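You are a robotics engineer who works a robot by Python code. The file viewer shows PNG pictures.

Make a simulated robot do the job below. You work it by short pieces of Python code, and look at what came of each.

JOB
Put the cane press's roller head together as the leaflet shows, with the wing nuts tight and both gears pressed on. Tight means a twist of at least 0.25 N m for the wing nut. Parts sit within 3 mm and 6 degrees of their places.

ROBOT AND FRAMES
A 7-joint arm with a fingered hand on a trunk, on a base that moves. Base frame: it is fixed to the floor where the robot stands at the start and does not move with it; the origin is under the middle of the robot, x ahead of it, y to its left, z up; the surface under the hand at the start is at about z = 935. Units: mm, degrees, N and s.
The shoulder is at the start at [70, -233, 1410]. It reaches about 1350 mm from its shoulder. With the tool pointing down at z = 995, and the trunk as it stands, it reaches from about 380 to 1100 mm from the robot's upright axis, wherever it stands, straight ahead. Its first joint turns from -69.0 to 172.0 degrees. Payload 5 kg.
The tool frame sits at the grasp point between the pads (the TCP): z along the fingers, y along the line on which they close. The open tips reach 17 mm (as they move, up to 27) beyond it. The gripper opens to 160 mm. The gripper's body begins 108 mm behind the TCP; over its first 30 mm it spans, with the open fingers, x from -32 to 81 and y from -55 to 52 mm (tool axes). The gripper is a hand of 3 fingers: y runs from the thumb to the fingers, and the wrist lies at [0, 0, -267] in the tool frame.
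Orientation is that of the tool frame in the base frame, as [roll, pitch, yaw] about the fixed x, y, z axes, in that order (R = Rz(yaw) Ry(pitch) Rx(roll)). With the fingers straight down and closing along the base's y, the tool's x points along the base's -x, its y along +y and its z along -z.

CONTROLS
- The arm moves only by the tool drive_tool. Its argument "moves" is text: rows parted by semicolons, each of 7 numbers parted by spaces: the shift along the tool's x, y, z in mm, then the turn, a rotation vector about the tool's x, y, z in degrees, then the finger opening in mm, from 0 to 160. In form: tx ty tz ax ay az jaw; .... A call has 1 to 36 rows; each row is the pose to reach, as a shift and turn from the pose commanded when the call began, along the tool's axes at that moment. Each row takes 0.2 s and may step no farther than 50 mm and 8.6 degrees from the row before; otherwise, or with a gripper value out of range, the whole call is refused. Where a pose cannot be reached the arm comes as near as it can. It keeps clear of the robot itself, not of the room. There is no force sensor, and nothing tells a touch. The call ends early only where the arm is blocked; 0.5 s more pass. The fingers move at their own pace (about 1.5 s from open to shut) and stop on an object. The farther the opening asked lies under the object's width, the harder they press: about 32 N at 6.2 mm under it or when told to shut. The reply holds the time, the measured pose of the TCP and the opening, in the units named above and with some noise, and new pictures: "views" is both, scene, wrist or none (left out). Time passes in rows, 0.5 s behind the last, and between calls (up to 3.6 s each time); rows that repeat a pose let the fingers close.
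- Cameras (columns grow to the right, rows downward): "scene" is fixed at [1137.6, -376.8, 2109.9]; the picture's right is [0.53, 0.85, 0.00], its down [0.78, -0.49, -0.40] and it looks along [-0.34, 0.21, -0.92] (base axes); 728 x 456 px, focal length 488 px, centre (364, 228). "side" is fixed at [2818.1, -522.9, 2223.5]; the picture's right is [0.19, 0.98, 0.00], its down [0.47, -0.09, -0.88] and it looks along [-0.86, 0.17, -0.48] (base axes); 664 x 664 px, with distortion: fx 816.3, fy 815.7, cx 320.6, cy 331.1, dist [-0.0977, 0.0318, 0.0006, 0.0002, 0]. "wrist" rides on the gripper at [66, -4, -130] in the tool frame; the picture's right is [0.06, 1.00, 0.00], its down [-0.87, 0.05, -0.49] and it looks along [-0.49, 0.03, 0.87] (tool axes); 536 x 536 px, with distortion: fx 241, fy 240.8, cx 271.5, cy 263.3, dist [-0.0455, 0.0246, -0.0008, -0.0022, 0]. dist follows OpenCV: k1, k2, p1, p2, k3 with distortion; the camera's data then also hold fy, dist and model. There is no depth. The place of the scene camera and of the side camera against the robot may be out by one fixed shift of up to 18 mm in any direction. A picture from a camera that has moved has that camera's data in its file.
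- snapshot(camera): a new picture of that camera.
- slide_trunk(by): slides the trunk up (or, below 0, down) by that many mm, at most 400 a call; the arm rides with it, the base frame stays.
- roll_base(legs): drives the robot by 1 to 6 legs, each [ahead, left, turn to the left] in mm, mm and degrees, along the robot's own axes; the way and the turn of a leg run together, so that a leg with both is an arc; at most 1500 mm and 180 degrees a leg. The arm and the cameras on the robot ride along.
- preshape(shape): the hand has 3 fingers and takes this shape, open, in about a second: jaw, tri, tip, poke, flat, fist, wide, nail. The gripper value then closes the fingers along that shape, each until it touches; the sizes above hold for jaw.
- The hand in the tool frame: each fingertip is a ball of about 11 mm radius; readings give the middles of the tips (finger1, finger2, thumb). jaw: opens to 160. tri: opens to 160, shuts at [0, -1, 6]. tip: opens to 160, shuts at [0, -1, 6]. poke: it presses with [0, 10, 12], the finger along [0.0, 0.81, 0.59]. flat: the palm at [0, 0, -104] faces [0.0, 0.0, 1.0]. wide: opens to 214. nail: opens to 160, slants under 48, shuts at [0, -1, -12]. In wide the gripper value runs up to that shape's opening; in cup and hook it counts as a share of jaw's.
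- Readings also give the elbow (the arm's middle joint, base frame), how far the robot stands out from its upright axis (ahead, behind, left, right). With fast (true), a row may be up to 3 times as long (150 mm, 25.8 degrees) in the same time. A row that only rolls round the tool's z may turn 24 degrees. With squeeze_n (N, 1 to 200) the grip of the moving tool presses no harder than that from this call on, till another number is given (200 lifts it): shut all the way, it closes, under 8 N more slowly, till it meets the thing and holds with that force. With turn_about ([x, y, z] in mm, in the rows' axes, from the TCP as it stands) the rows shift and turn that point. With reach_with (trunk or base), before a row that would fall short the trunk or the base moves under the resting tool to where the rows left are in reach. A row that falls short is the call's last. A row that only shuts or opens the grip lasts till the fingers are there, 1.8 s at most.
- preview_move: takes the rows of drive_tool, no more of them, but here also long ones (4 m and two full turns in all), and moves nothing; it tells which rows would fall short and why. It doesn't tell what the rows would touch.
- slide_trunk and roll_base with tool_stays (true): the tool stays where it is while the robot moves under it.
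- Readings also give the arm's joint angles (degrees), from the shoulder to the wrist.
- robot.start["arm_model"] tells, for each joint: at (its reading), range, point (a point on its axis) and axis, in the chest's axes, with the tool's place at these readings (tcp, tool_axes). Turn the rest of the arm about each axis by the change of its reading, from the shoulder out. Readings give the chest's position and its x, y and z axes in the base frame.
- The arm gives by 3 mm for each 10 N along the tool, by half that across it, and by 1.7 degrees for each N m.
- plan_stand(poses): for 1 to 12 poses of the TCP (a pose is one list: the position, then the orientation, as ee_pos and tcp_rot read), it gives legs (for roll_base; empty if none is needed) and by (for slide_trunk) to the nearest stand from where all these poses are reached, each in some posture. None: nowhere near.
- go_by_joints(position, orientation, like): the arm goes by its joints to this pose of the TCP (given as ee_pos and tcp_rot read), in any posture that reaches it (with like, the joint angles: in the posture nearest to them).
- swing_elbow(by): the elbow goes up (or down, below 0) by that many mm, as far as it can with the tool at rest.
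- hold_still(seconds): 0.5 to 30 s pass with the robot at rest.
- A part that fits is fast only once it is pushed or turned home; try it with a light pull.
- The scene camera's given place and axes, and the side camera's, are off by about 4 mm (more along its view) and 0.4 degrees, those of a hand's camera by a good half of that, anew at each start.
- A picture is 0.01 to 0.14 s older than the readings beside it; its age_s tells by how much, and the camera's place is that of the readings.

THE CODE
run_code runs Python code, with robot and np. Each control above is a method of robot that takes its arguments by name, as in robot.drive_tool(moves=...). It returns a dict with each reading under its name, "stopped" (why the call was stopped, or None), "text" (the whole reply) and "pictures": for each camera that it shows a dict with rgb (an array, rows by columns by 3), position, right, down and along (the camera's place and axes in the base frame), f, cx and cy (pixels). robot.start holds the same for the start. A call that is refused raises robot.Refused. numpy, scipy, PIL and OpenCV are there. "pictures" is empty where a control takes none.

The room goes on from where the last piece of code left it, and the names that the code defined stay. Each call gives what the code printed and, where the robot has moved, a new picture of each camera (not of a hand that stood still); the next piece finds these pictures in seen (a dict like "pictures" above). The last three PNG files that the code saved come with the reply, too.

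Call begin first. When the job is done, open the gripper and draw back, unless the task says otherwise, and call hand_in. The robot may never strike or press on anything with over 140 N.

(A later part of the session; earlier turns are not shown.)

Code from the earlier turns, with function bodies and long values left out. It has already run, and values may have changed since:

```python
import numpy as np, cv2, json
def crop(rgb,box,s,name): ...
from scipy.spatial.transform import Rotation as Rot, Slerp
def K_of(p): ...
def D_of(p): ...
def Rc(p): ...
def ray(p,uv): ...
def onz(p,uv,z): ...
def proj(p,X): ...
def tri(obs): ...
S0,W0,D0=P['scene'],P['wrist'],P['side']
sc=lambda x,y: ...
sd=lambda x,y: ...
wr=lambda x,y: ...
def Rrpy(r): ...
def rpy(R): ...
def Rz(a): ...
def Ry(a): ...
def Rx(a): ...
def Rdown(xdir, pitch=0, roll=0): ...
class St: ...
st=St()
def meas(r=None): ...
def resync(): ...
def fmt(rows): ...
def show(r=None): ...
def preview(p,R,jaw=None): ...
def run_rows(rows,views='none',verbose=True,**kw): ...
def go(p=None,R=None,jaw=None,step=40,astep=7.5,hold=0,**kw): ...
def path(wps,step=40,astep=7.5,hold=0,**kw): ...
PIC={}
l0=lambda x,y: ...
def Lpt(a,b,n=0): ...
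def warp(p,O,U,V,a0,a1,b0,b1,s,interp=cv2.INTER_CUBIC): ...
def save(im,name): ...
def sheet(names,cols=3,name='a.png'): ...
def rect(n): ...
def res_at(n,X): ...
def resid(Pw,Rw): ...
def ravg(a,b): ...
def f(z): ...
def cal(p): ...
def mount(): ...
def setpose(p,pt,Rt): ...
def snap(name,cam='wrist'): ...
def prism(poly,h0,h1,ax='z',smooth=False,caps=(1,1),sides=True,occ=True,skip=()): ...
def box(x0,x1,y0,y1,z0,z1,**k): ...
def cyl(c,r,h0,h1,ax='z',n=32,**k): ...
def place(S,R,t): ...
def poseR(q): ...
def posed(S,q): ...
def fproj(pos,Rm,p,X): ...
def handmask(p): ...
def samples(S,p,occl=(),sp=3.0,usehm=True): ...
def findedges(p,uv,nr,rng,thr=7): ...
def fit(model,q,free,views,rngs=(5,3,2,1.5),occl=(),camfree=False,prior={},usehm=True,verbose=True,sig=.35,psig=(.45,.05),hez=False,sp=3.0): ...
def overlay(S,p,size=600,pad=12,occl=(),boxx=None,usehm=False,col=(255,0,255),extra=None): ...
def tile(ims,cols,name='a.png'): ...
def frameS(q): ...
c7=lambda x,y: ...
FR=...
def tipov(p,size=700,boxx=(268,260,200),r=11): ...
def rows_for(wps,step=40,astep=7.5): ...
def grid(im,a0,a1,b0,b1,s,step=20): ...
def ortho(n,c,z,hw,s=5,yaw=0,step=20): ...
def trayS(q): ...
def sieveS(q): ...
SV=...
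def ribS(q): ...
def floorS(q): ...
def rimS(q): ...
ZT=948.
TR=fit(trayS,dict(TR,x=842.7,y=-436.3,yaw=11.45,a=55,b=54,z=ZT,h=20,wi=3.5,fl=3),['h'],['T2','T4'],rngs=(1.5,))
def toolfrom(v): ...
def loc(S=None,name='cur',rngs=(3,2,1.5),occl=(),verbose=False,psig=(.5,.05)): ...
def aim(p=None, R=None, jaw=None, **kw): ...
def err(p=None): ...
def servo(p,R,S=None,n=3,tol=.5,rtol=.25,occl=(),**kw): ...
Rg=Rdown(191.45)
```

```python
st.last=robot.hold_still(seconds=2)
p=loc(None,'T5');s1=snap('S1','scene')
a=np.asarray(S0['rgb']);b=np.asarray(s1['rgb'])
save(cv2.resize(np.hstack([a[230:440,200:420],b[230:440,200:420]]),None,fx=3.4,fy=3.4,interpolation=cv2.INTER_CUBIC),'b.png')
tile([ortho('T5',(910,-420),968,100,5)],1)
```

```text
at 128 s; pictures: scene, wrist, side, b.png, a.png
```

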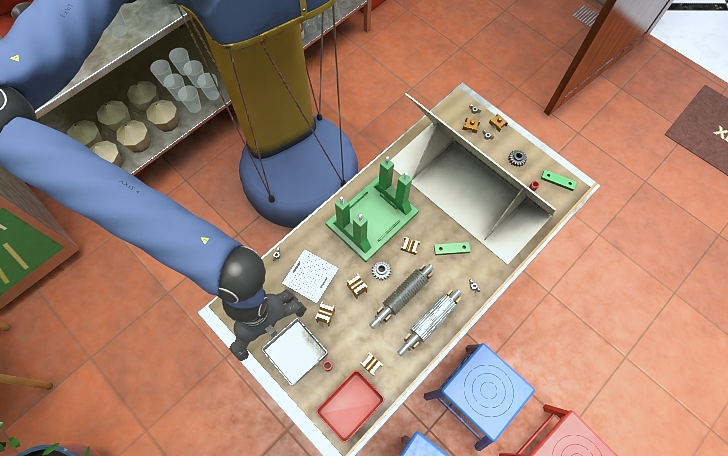

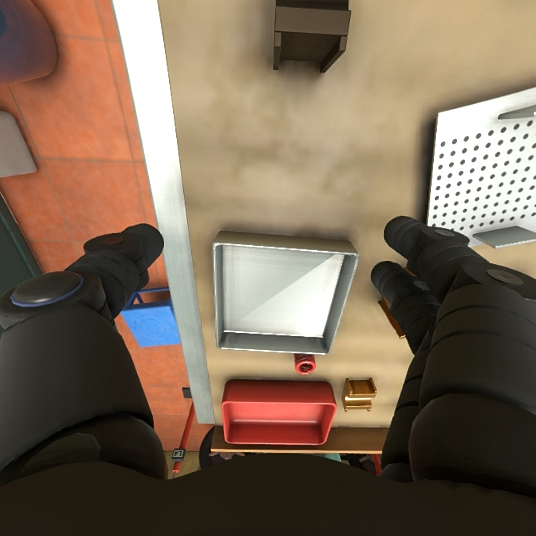

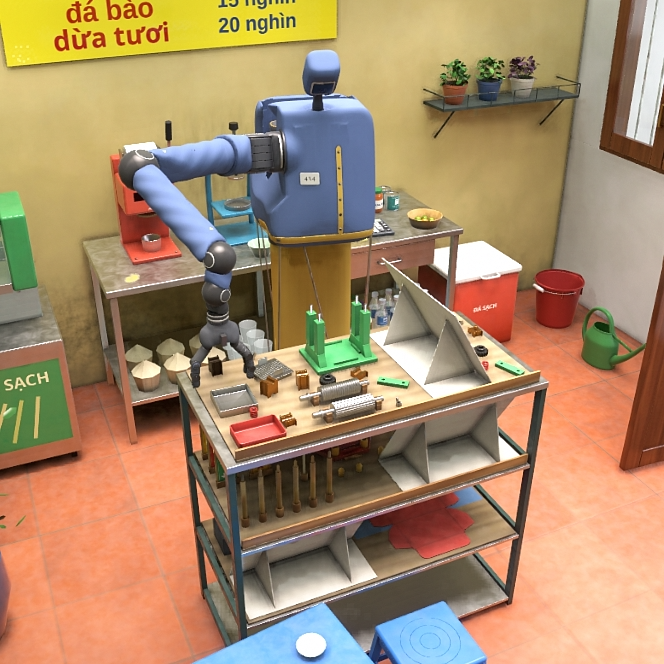

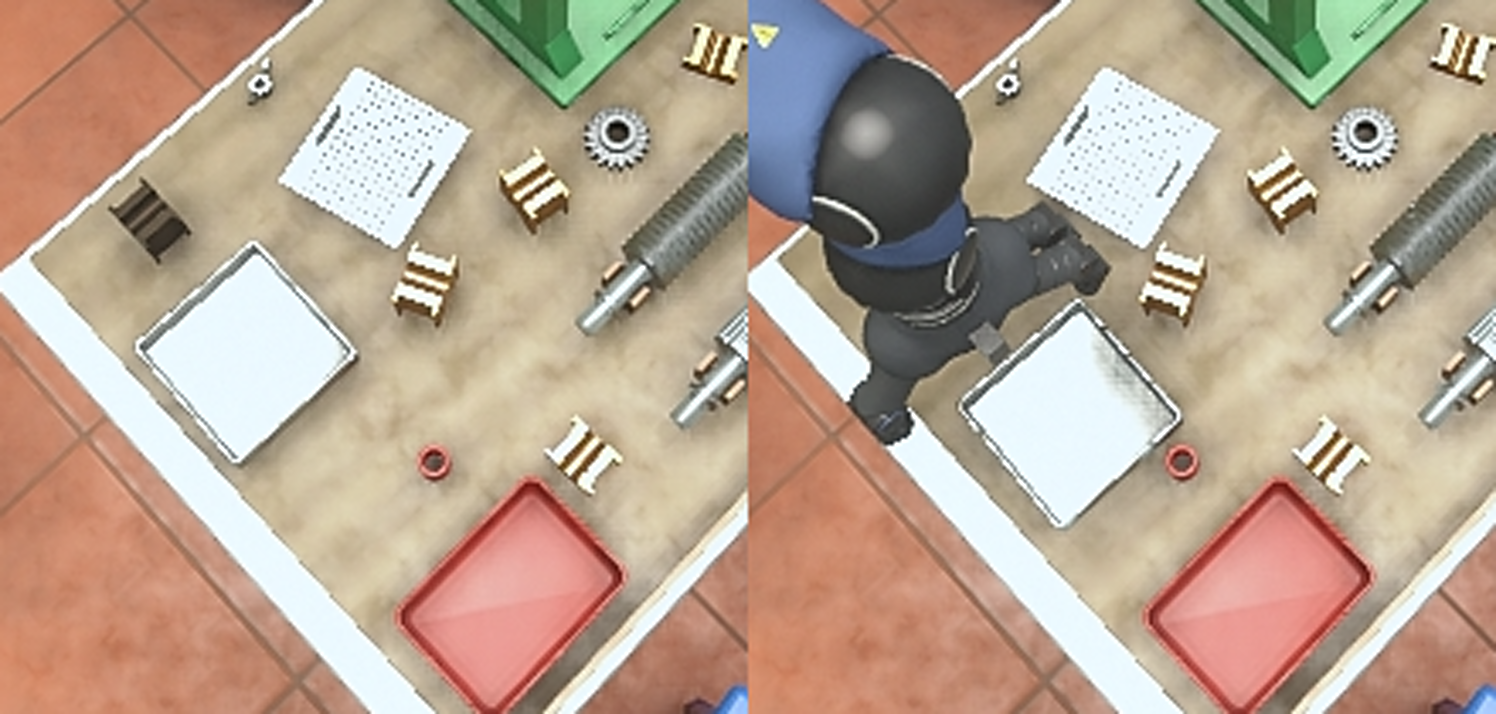

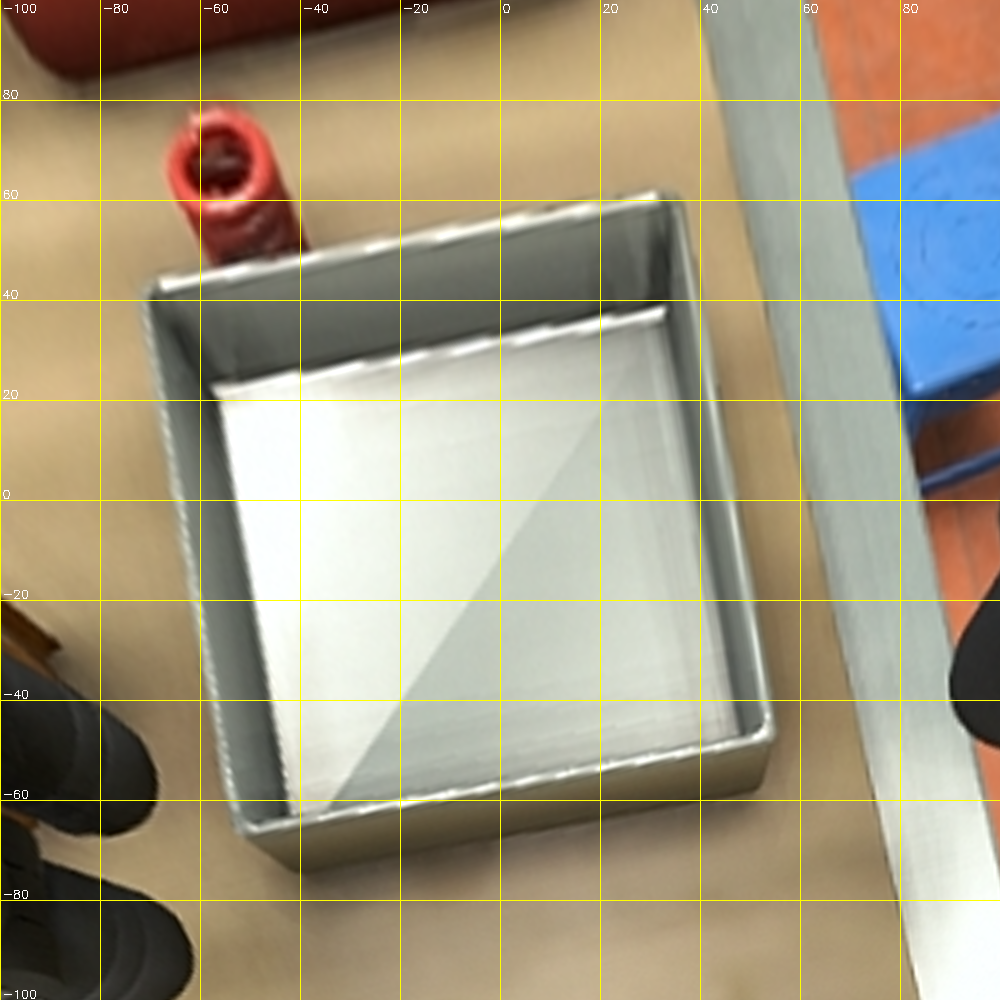

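```python
TR=fit(trayS,dict(TR,x=907.5,y=-411,yaw=10,h=20),['x','y','yaw'],['T5'],rngs=(4,2,1.5))
tile([ortho(n,(860,-265),992,80,4.5,0,10) for n in('M3','T3','T4','M2')],2)
tile([ortho(n,c,968,40,9,0,10) for n,c in(('M2',(832,-40)),('F4',(832,-40)),('M3',(1025,-278)),('T4',(1025,-278)))],2,'b.png')
```

```text
n 232 med 0.25 x=906.78(0.06) y=-412.08(0.06) yaw=10.10(0.09)
at 128 s; pictures: a.png, b.png
```

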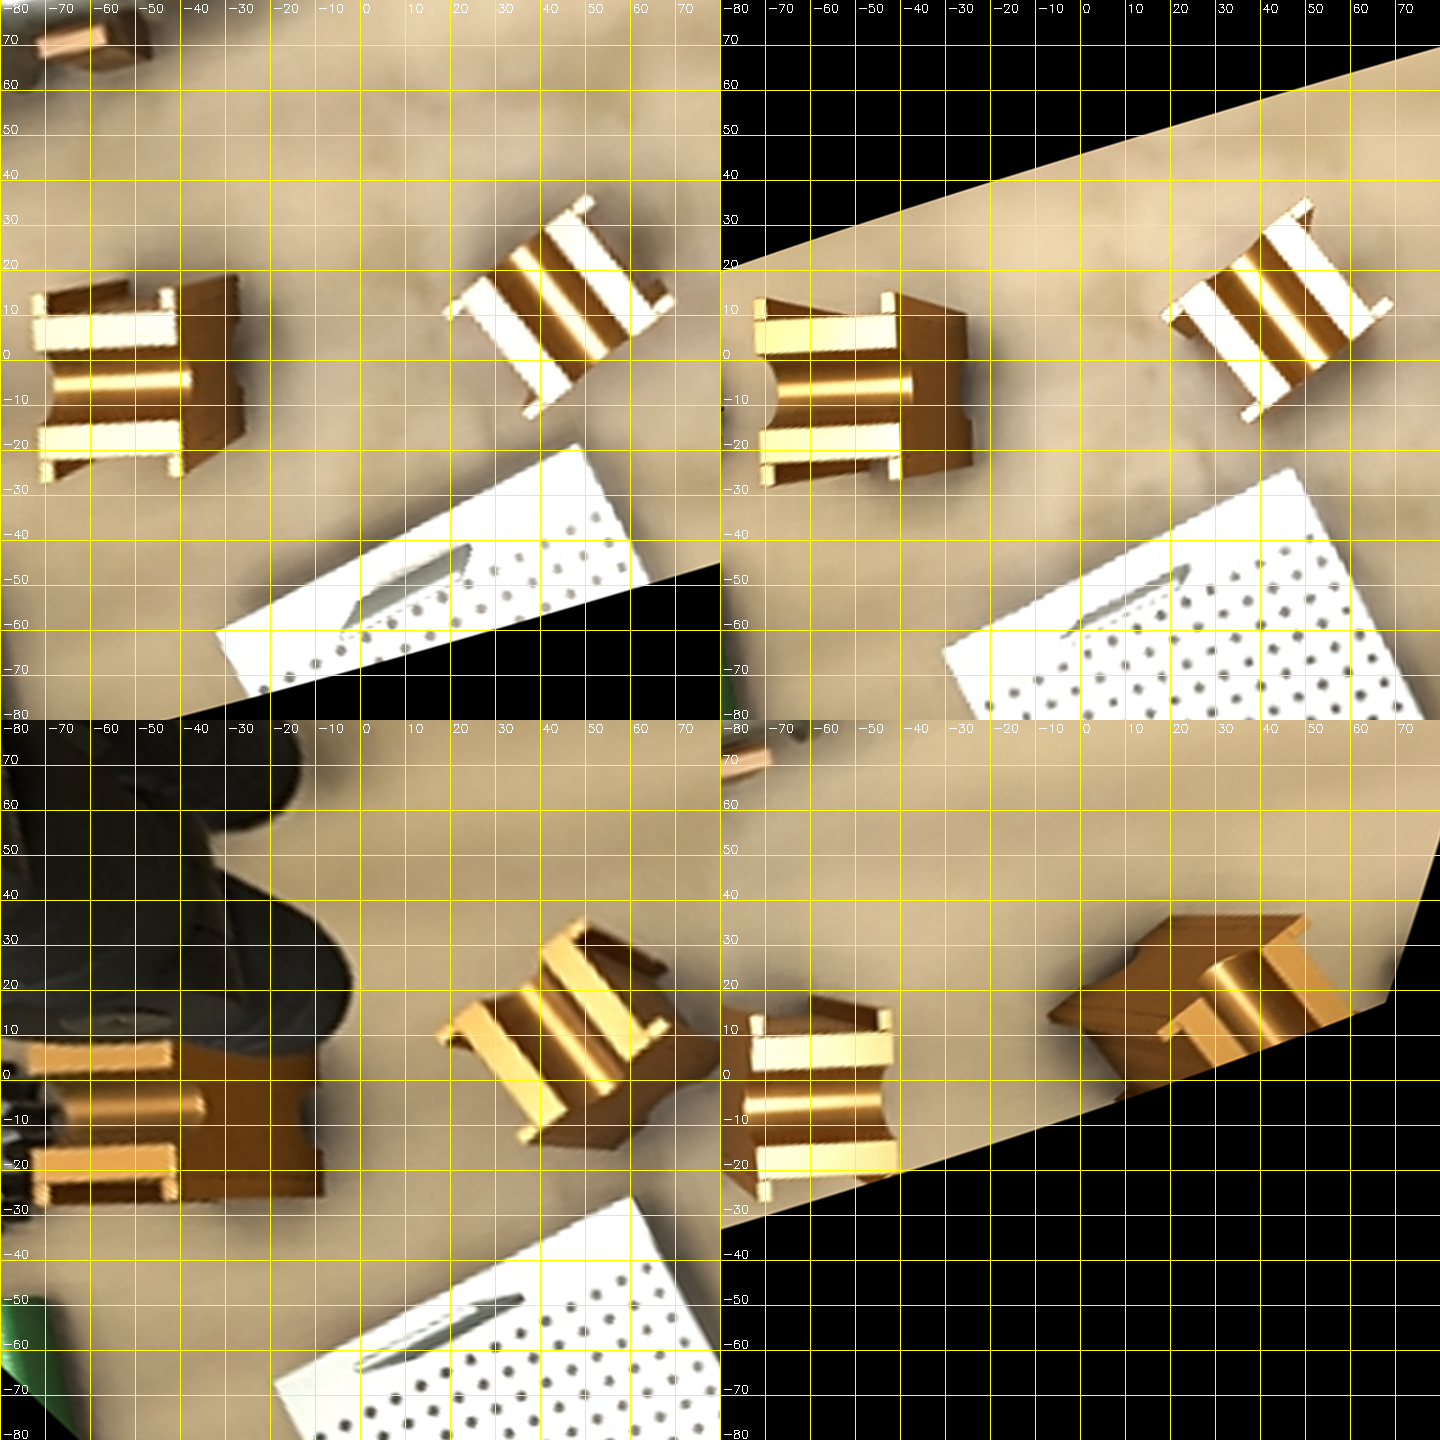

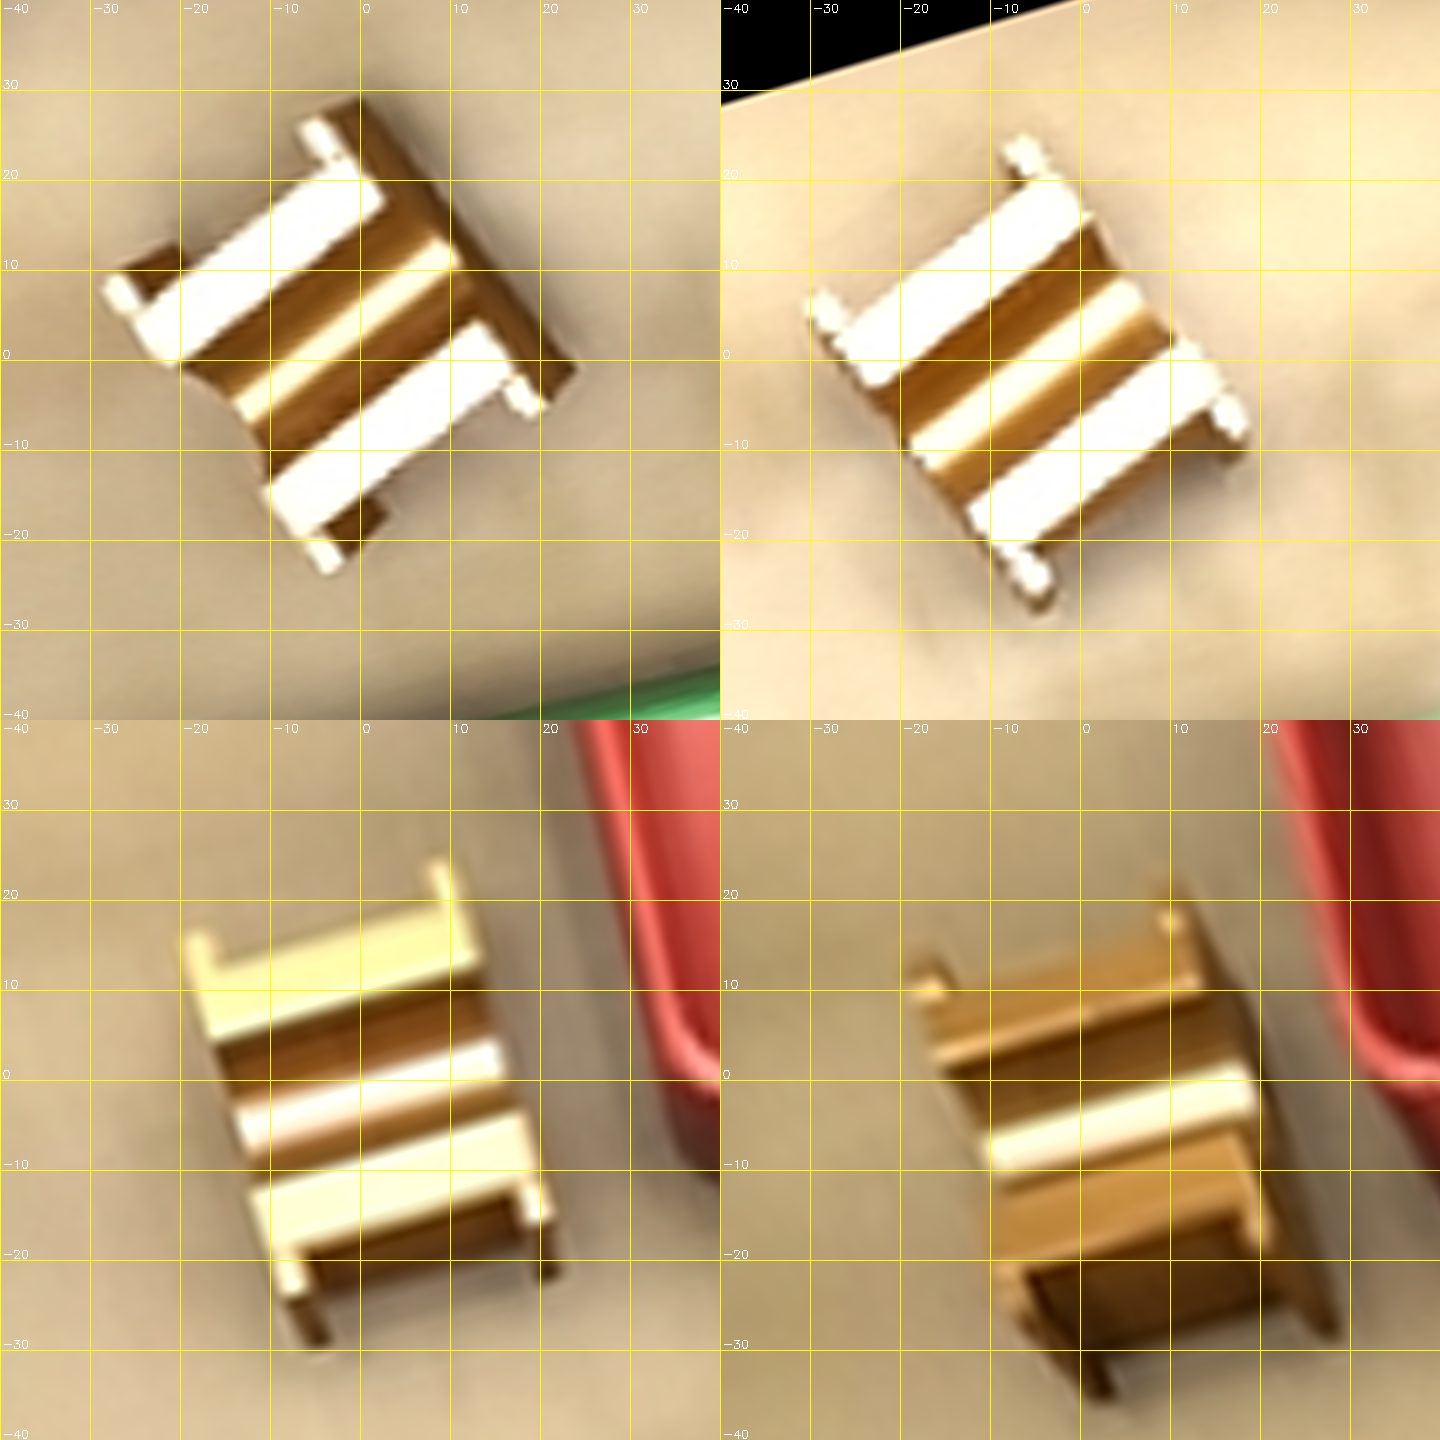

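```python
def grip(force=15,jaw=0,hold=1):
    r=go(jaw=jaw,hold=hold,squeeze_n=force,verbose=False);print('grip: open',r['opening'],'tips',np.array(r['fingertips']).ravel(),'pos err',np.array(r['ee_pos'])-st.p);return r
def release(jaw,hold=1):
    r=go(jaw=jaw,hold=hold,verbose=False);print('release: open',r['opening']);return r
go(st.p+[0,0,35],verbose=False)
Rg=Rdown(280.1)
aim([TR['x'],TR['y'],1030],Rg,jaw=130)
servo([TR['x'],TR['y'],995],Rg,trayS(TR),n=2)
tile([overlay(trayS(TR),'cur',700,usehm=True)],1)
```

```text
t 131.2 pos [ 907.4 -412.9 1030.3] err [ 0.97 -1.7   0.04] rerr [ 0.19 -0.14 -0.02] open 130.3 q [ 106.9   38.3 -125.7   76.6  -68.2   18.   -62.1] stop None
 err [ 0.73 -0.65  0.47  0.09 -0.33 -0.41]
 err [ 0.08 -0.25 -0.22 -0.09  0.05  0.28]
at 133 s; pictures: scene, wrist, side, a.png
```

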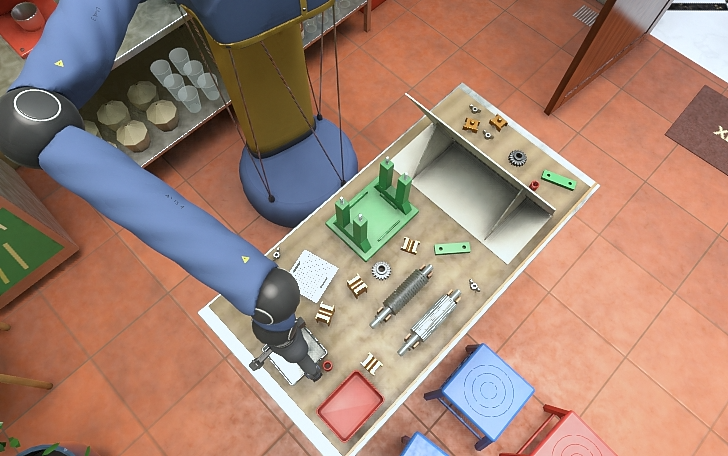

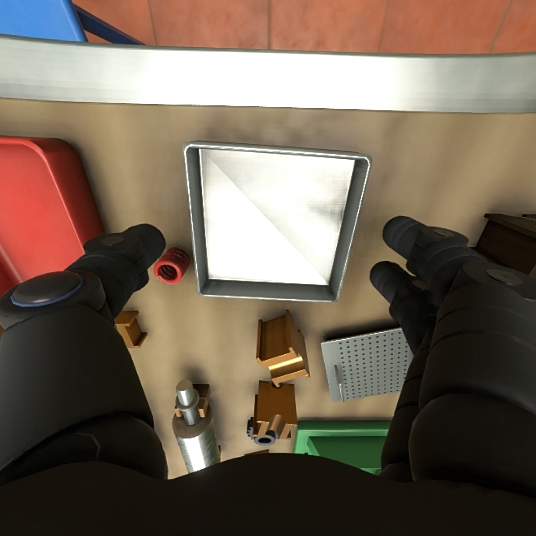

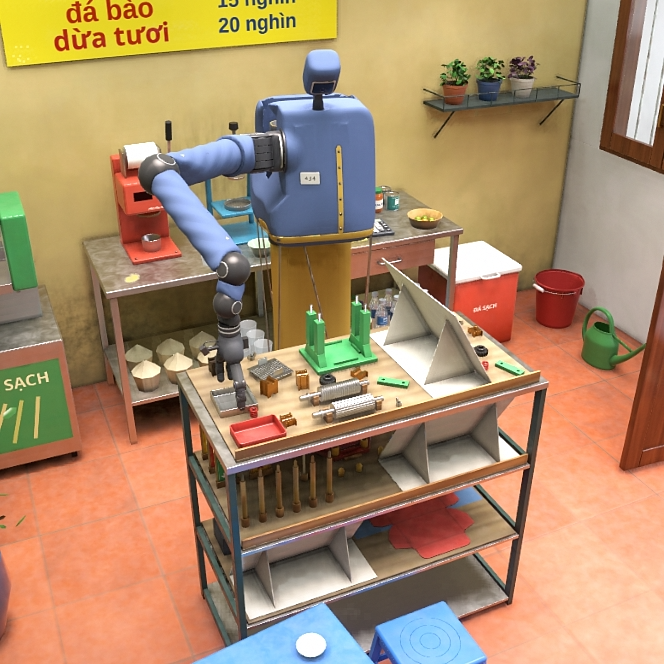

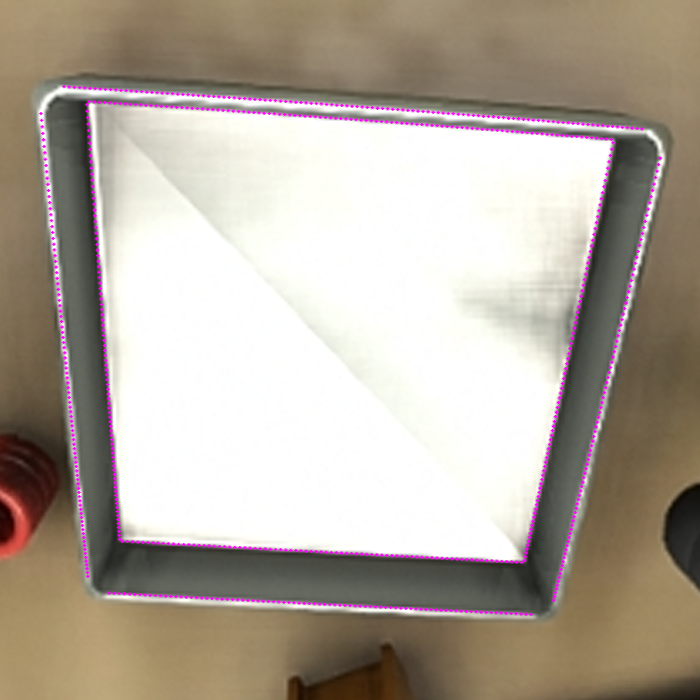

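```python
aim([TR['x'],TR['y'],968],Rg,step=10);loc(trayS(TR),'T6');print(err(PIC['T6']))
grip(12)
go(st.p+[0,0,12],step=6);p=loc(None,'T7')
def inhand(model,q,p,free=('x','y','z','yaw','rx','ry'),rngs=(4,2,1.5),prior=None,**k):
    q=dict(q);q.setdefault('rx',0);q.setdefault('ry',0)
    q=fit(model,q,list(free),[p],rngs=rngs,prior=prior or dict(x=3,y=3,z=2,yaw=3,rx=2,ry=2),**k);pt,Rt=p['tool']
    return q,(Rt.T@(np.array([q['x'],q['y'],q['z']])-pt),Rt.T@poseR(q))
q,G=inhand(trayS,dict(TR,z=TR['z']+12),p);print(G[0])
tile([overlay(trayS(q),p,700,usehm=True)],1)
```

```text
t 133.9 pos [ 907.7 -411.7  966.5] err [ 2.09 -1.4  -1.51] rerr [-0.08 -0.07  0.44] open 130.3 q [ 102.2   37.7 -125.6   75.   -65.1   16.   -62.5] stop None
[-0.37  0.78  0.01 -0.11  0.08  0.26]
grip: open 104.2 tips [ 14.8  62.    6.3 -15.2  62.1   5.5   0.  -68.4   4.7] pos err [ 1.99 -1.4  -1.51]
t 136.5 pos [ 906.6 -410.8  979.9] err [ 0.99 -0.5  -0.11] rerr [ 0.04 -0.15  0.44] open 103.7 q [ 103.    37.9 -125.4   75.4  -65.8   16.2  -62.5] stop None
n 188 med 0.22 x=908.20(0.06) y=-411.24(0.05) z=960.36(0.11) yaw=10.24(0.07) rx=0.22(0.13) ry=0.12(0.61) 
[ 0.95 -2.16 19.59]
at 136 s; pictures: scene, wrist, side, a.png
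```

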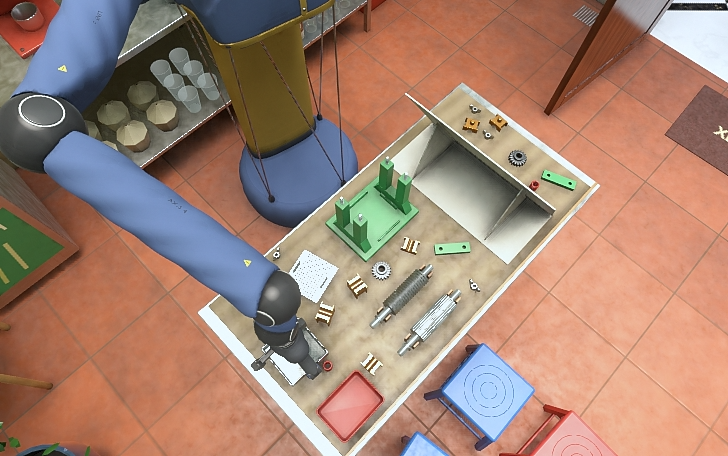

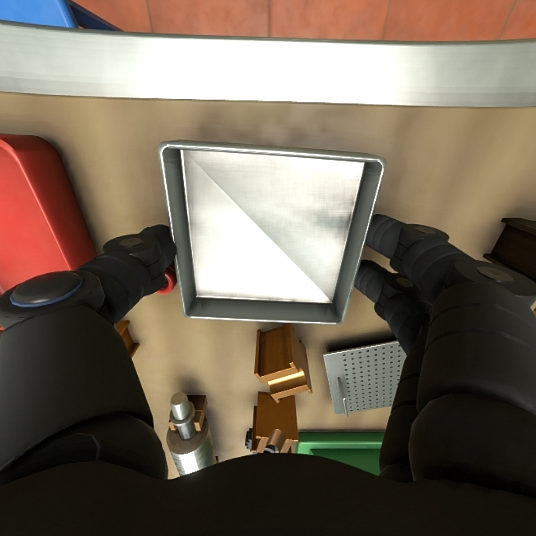

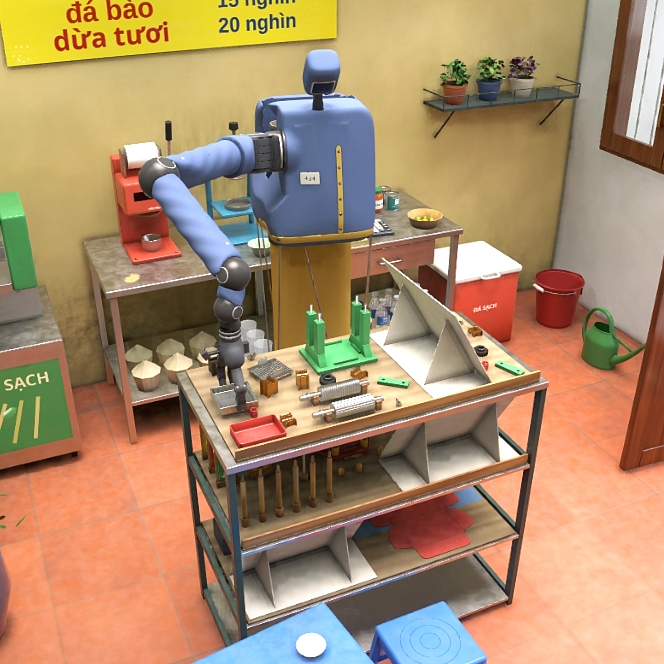

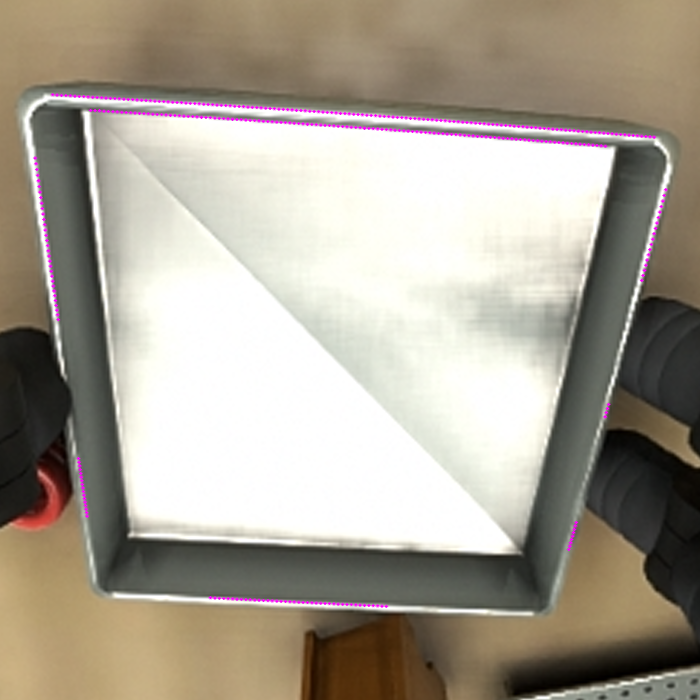

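```python
def toolfor(G,pos,R):
    Rt=R@G[1].T;return np.array(pos,float)-Rt@G[0],Rt
def objof(G,p=None):
    pt,Rt=(p or PIC['cur'])['tool'];R=Rt@G[1];e=Rot.from_matrix(R).as_euler('xyz',degrees=True);X=pt+Rt@G[0]
    return dict(x=X[0],y=X[1],z=X[2],rx=e[0],ry=e[1],yaw=e[2])
aim(*toolfor(G,[850,-430,960],Rz(10.2)),step=25);loc()
aim(*toolfor(G,[850,-430,ZT+.3],Rz(10.2)),step=5);
release(132)
go(st.p+[0,0,60],step=20)
Rg=Rdown(190.2)
aim([850,-430,1025],Rg);p=loc()
TR=fit(trayS,dict(TR,x=850,y=-430,yaw=10.2),['x','y','yaw'],[p],rngs=(5,2,1.5),usehm=False)
tile([overlay(trayS(TR),'cur',700)],1)
```

```text
t 138.1 pos [ 846.6 -431.5  978.7] err [-0.76 -2.5  -0.94] rerr [0.22 0.11 0.49] open 103.6 q [ 104.7   44.5 -124.9   85.4  -66.4   11.9  -60.1] stop None
t 139.0 pos [ 849.9 -427.2  967.9] err [ 1.07  0.25 -0.98] rerr [ 0.09 -0.08  0.15] open 103.6 q [ 104.6   43.9 -126.    85.2  -65.1   11.7  -59.1] stop None
release: open 132.2
t 141.7 pos [ 850.3 -428.1 1029. ] err [ 1.47 -0.65  0.12] rerr [ 0.21 -0.16 -0.05] open 132.2 q [ 108.6   44.6 -124.6   86.5  -69.3   13.5  -59.4] stop None
t 144.7 pos [ 850.5 -431.4 1024.7] err [-0.65 -3.34 -1.29] rerr [0.07 0.16 0.41] open 132.2 q [ 103.8   46.  -116.9   84.7  -74.1   10.6   28. ] stop None
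n 321 med 0.45 x=850.67(0.05) y=-430.01(0.05) yaw=9.73(0.07)
at 145 s; pictures: scene, wrist, side, a.png
```

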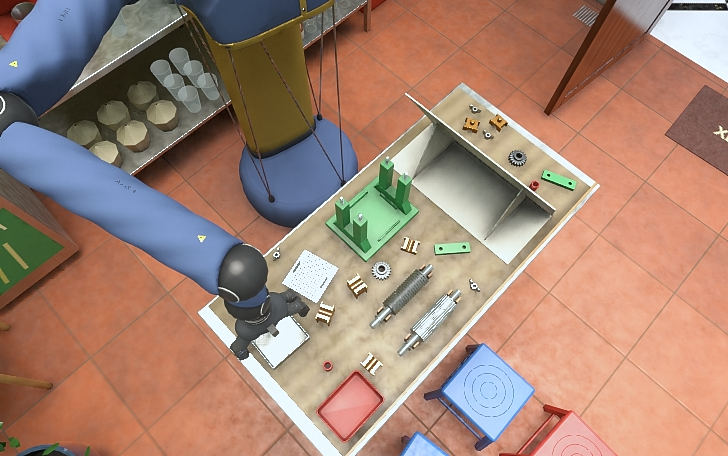

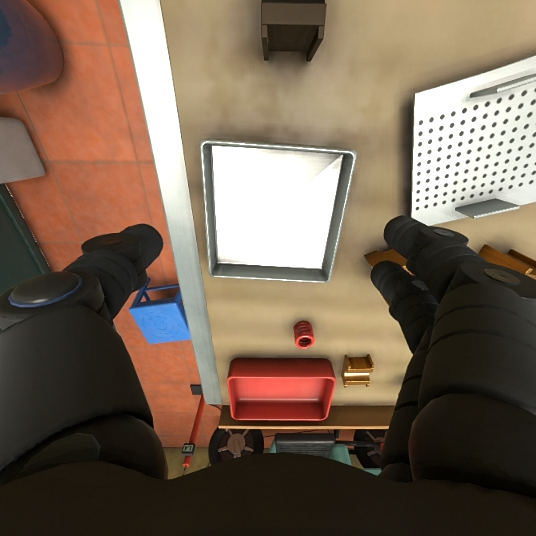

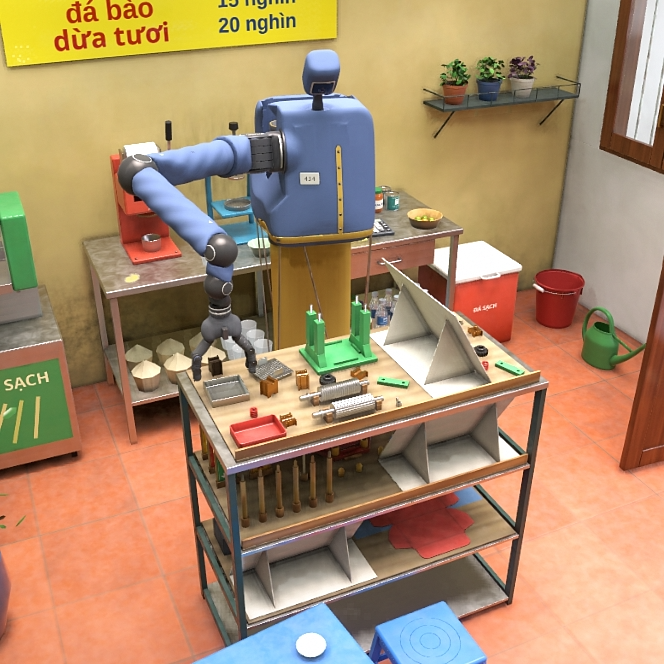

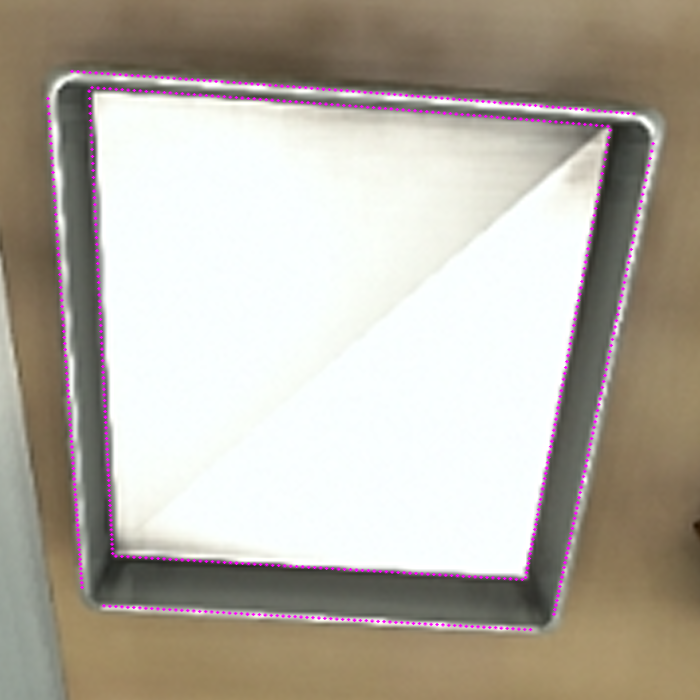

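```python
Rg=Rdown(180+TR['yaw']);pg=np.array([TR['x'],TR['y'],969.])+Rg[:,1]*1.5
aim(pg+[0,0,25],Rg,jaw=126);loc()
aim(pg,Rg,step=10);loc();print(err())
grip(14)
go(st.p+[0,0,15],step=6);p=loc(None,'T7')
q,G=inhand(trayS,dict(TR,z=TR['z']+15),p,usehm=False);print(G[0])
go(st.p+[0,0,200],step=30)
FC=np.array([FR['x'],FR['y'],FR['z']]);FY=FR['yaw'];RF=Rz(FY)
def F(x=0,y=0,z=0): return FC+RF@np.array([x,y,z])
def Finv(X): return (np.array(X)-FC)@RF
aim(*toolfor(G,F(0,0,200),Rz(FY+90)),step=30)
q=objof(G,loc());p=loc(frameS(FR),occl=trayS(q),verbose=True)
q,G=inhand(trayS,objof(G),p,usehm=False);print(G[0],Finv([q['x'],q['y'],q['z']]))
tile([overlay(trayS(q)+frameS(FR),p,900)],1)
```

```text
t 146.1 pos [ 853.1 -428.2  994.3] err [ 1.75 -2.19 -1.43] rerr [ 0.15 -0.15  0.06] open 124.5 q [ 101.7   45.6 -117.6   84.1  -71.4    9.6   28.7] stop None
t 147.8 pos [ 849.4 -427.5  970.7] err [ 0.42 -0.94 -0.33] rerr [0.01 0.01 0.19] open 124.5 q [ 100.    45.5 -117.6   83.9  -70.4    8.7   28.5] stop None
[-1.13  0.97  1.54 -0.1   0.09  0.08]
grip: open 102.3 tips [ 15.4  61.1   5.8 -15.1  61.2   7.   -0.3 -66.1   4.9] pos err [ 0.42 -1.24 -0.33]
t 150.7 pos [ 849.8 -426.8  984.5] err [ 0.82 -0.24 -1.53] rerr [0.11 0.03 0.19] open 102.1 q [ 100.9   45.7 -117.2   84.3  -71.5    9.1   28.5] stop None
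n 351 med 0.26 x=852.24(0.05) y=-429.16(0.04) z=962.45(0.08) yaw=9.62(0.05) rx=-0.21(0.15) ry=0.42(0.08) 
[-2.22 -2.59 22.26]
t 153.1 pos [ 847.  -428.2 1186.4] err [-1.98 -1.64  0.37] rerr [0.01 0.01 0.19] open 102.1 q [ 121.9   42.9 -127.8   86.6  -76.6   23.2   29. ] stop None
t 156.2 pos [ 711.9  -78.8 1185.3] err [ 0.72 -3.1   0.78] rerr [0.37 0.13 0.47] open 102.1 q [ 123.9   24.9 -120.6  110.5  -65.    23.4  -20.5] stop None
Traceback (most recent call last):
  File "code35", line 13, in <module>
    q=objof(G,loc());p=loc(frameS(FR),occl=trayS(q),verbose=True)
                                           ~~~~~^^^
  File "code27", line 3, in trayS
    a,b,h,w=q['a'],q['b'],q['h'],q['w'];c=4
            ~^^^^^
KeyError: 'a'
at 156 s; pictures: scene, wrist, side
```

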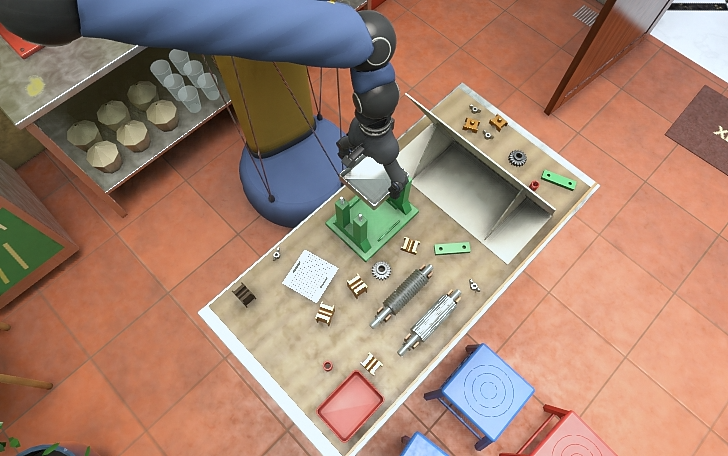

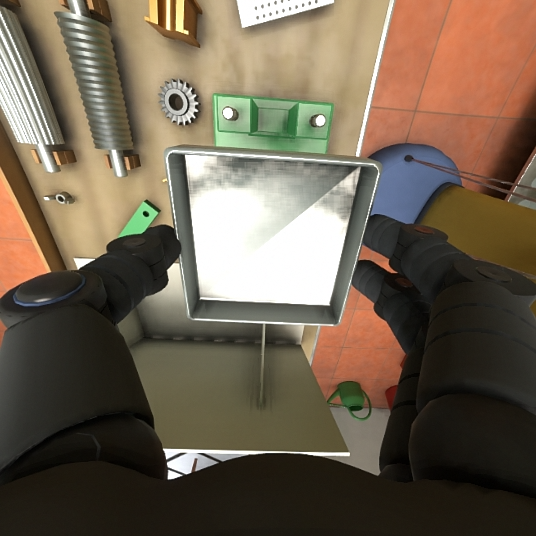

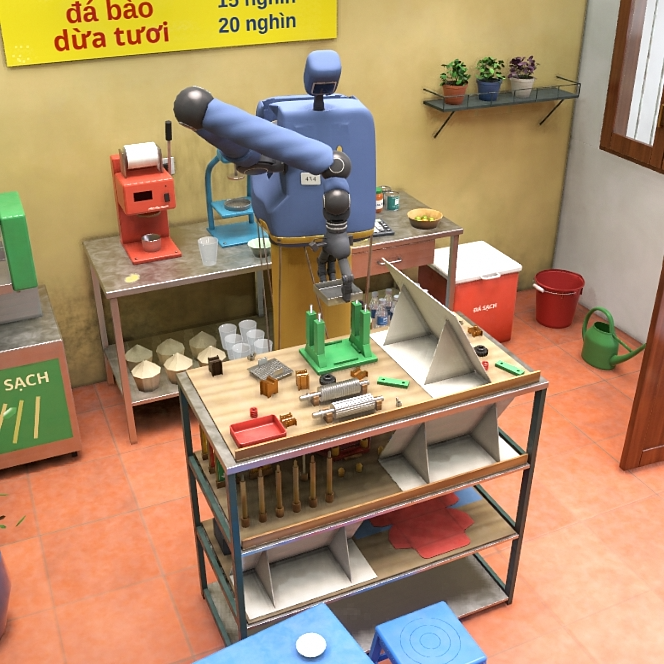

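```python
class Held: pass
H=Held();H.model=trayS;H.dims=TR;H.G=G;H.usehm=False;H.free=('x','y','z','yaw','rx','ry');H.prior=dict(x=1,y=1,z=1,yaw=1,rx=.7,ry=.7)
PLACED=[]   # occluders already in the frame
def heldq(p=None): return dict(H.dims,**objof(H.G,p))
def look(refit=True,name='cur',rngs=(3,2,1.5),verbose=True):
    p=snap(name);rd=p['tool'][0].copy()
    oc=(H.model(heldq(p)) if H.model else [])+PLACED
    fit(lambda q:frameS(FR),{},[],[p],rngs=rngs,camfree=True,occl=oc,verbose=False,psig=(.6,.05),sp=4);setpose(p,*toolfrom(fit.views[0]))
    PIC['cur']=p;pt,Rt=p['tool'];st.off=pt-st.p;st.roff=Rt@st.R.T
    if not H.model: 
        if verbose: print(' tool in frame',Finv(pt),'vis-read',pt-rd)
        return p
    if refit: _,H.G=inhand(H.model,heldq(p),p,H.free,rngs,prior=H.prior,usehm=H.usehm,verbose=False,occl=frameS(FR)+PLACED)
    q=heldq(p);H.q=q;H.loc=Finv([q['x'],q['y'],q['z']])
    Rl=RF.T@poseR(q);H.tilt=np.degrees(np.arcsin(np.clip(Rl[:2,2],-1,1)))
    if verbose: print(' part in frame',H.loc,'yaw %.2f'%((q['yaw']-FY+180)%360-180),'tilt',H.tilt,'| G',H.G[0],'vis-read',pt-rd,'open',st.last['opening'])
    return p
def put(x,y,z,yaw=0,step=20,hold=1,**kw):
    return aim(*toolfor(H.G,F(x,y,z),Rz(FY+yaw)),step=step,hold=hold,verbose=False,**kw)
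def view(size=900,**k):
    S=frameS(FR)+(H.model(heldq()) if H.model else []);return overlay(S,'cur',size,occl=PLACED,**k)
look()
for z in(180,120,60,20):
    put(0,0,z,90);look()
    if abs(H.loc[0])>2.5 or abs(H.loc[1])>2.5: put(0,0,z,90);look()
tile([view(boxx=(268,268,268))],1)
```

```text
part in frame [ -0.92  -1.92 201.83] yaw 90.34 tilt [ 0.22 -0.11] | G [-2.32 -2.6  22.31] vis-read [ 0.1   0.01 -0.22] open 102.1
 part in frame [  0.22   0.53 178.32] yaw 89.73 tilt [-0.08  0.49] | G [-2.3  -2.62 22.31] vis-read [ 0.4  -0.1  -0.21] open 102.1
 part in frame [ -1.01   1.34 118.34] yaw 89.73 tilt [-0.22 -0.65] | G [-2.61 -2.18 23.18] vis-read [-0.32 -0.44 -0.93] open 102.1
 part in frame [-0.08 -1.35 59.54] yaw 90.21 tilt [-0.04 -0.01] | G [-2.62 -2.18 23.23] vis-read [ 1.04 -0.08 -1.32] open 102.1
 part in frame [-0.27  0.21 20.15] yaw 90.22 tilt [-0.01 -0.13] | G [-2.61 -2.18 23.24] vis-read [ 0.33 -0.24 -0.64] open 102.1
at 161 s; pictures: scene, wrist, side, a.png
```

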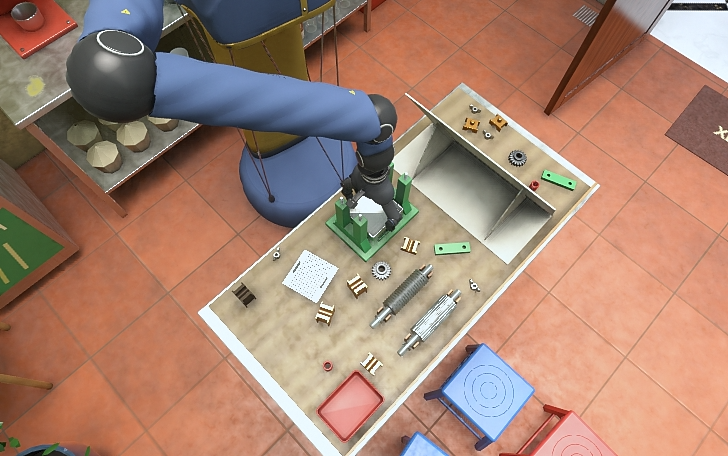

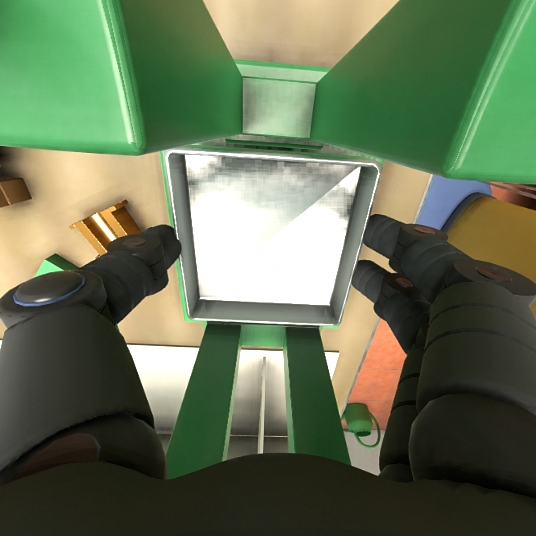

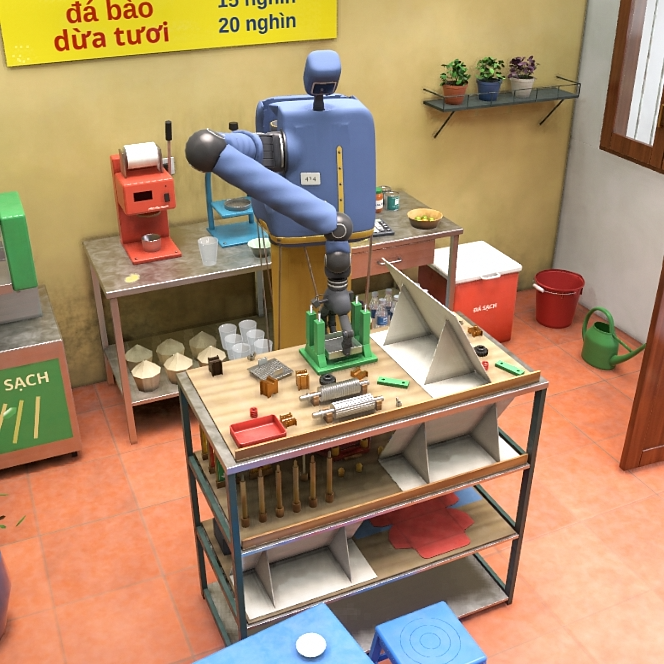

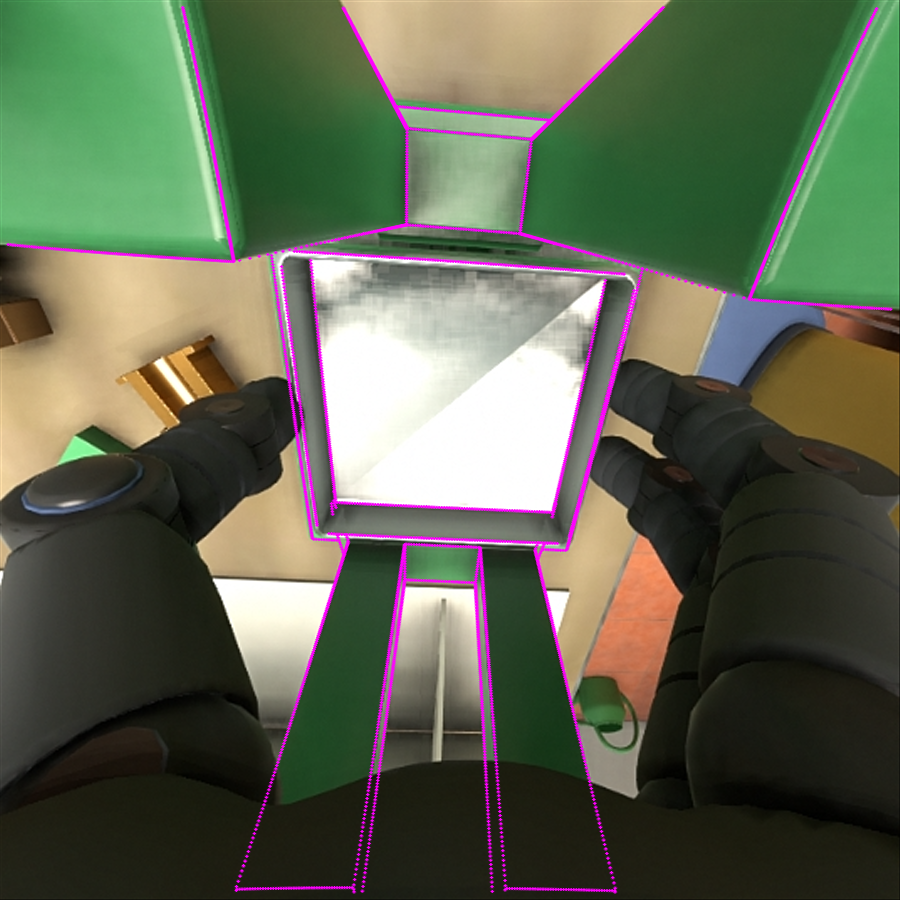

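```python
put(0,0,8,90,step=6);look()
put(0,0,0.3,90,step=4);look()
if H.loc[2]<1.8:
    release(124);q=H.q;H.model=None;look()
    TRp=fit(trayS,dict(q,rx=0,ry=0),['x','y','z','yaw'],[PIC['cur']],rngs=(3,2,1.5),usehm=False,occl=frameS(FR));print(Finv([TRp['x'],TRp['y'],TRp['z']]),TRp['yaw']-FY)
    go(st.p+[0,0,100],step=20);go(st.p+[0,0,90]);look()
    TRp=fit(trayS,dict(TRp,rx=0,ry=0),['x','y','z','yaw'],[PIC['cur']],rngs=(3,2,1.5),usehm=False,occl=frameS(FR));print(Finv([TRp['x'],TRp['y'],TRp['z']]),TRp['yaw']-FY)
    tile([overlay(trayS(TRp),'cur',800,occl=frameS(FR))],1)
```

```text
part in frame [0.46 0.08 8.7 ] yaw 89.69 tilt [-0.29  0.24] | G [-2.62 -2.18 23.27] vis-read [ 0.56 -0.35 -0.39] open 102.1
 part in frame [0.99 0.93 1.51] yaw 90.19 tilt [-0.26 -0.41] | G [-2.65 -2.14 23.05] vis-read [ 0.67  0.05 -0.7 ] open 102.0
release: open 124.0
 tool in frame [-1.37 -2.18 23.45] vis-read [ 0.6  -0.26 -0.51]
n 352 med 0.29 x=714.63(0.03) y=-72.19(0.04) z=962.34(0.07) yaw=102.90(0.05) 
[1.04 0.86 1.38] 90.25626507244927
t 166.2 pos [ 711.1  -76.8 1086.8] err [-1.56 -2.63  0.83] rerr [ 0.2  -0.23  0.39] open 124.0 q [ 116.7   23.6 -123.3  110.4  -61.5   15.6  -19.5] stop None
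t 167.3 pos [ 713.5  -75.  1174.1] err [ 0.84 -0.83 -1.87] rerr [ 0.2  -0.23  0.39] open 124.0 q [ 123.3   24.1 -121.2  110.1  -64.5   22.9  -20.2] stop None
 tool in frame [ -1.16  -1.37 213.81] vis-read [0.05 0.   0.36]
n 205 med 0.42 x=714.30(0.11) y=-72.86(0.10) z=965.22(0.52) yaw=102.92(0.14) 
[0.58 0.29 4.26] 90.27578437463963
at 167 s; pictures: scene, wrist, side, a.png
```

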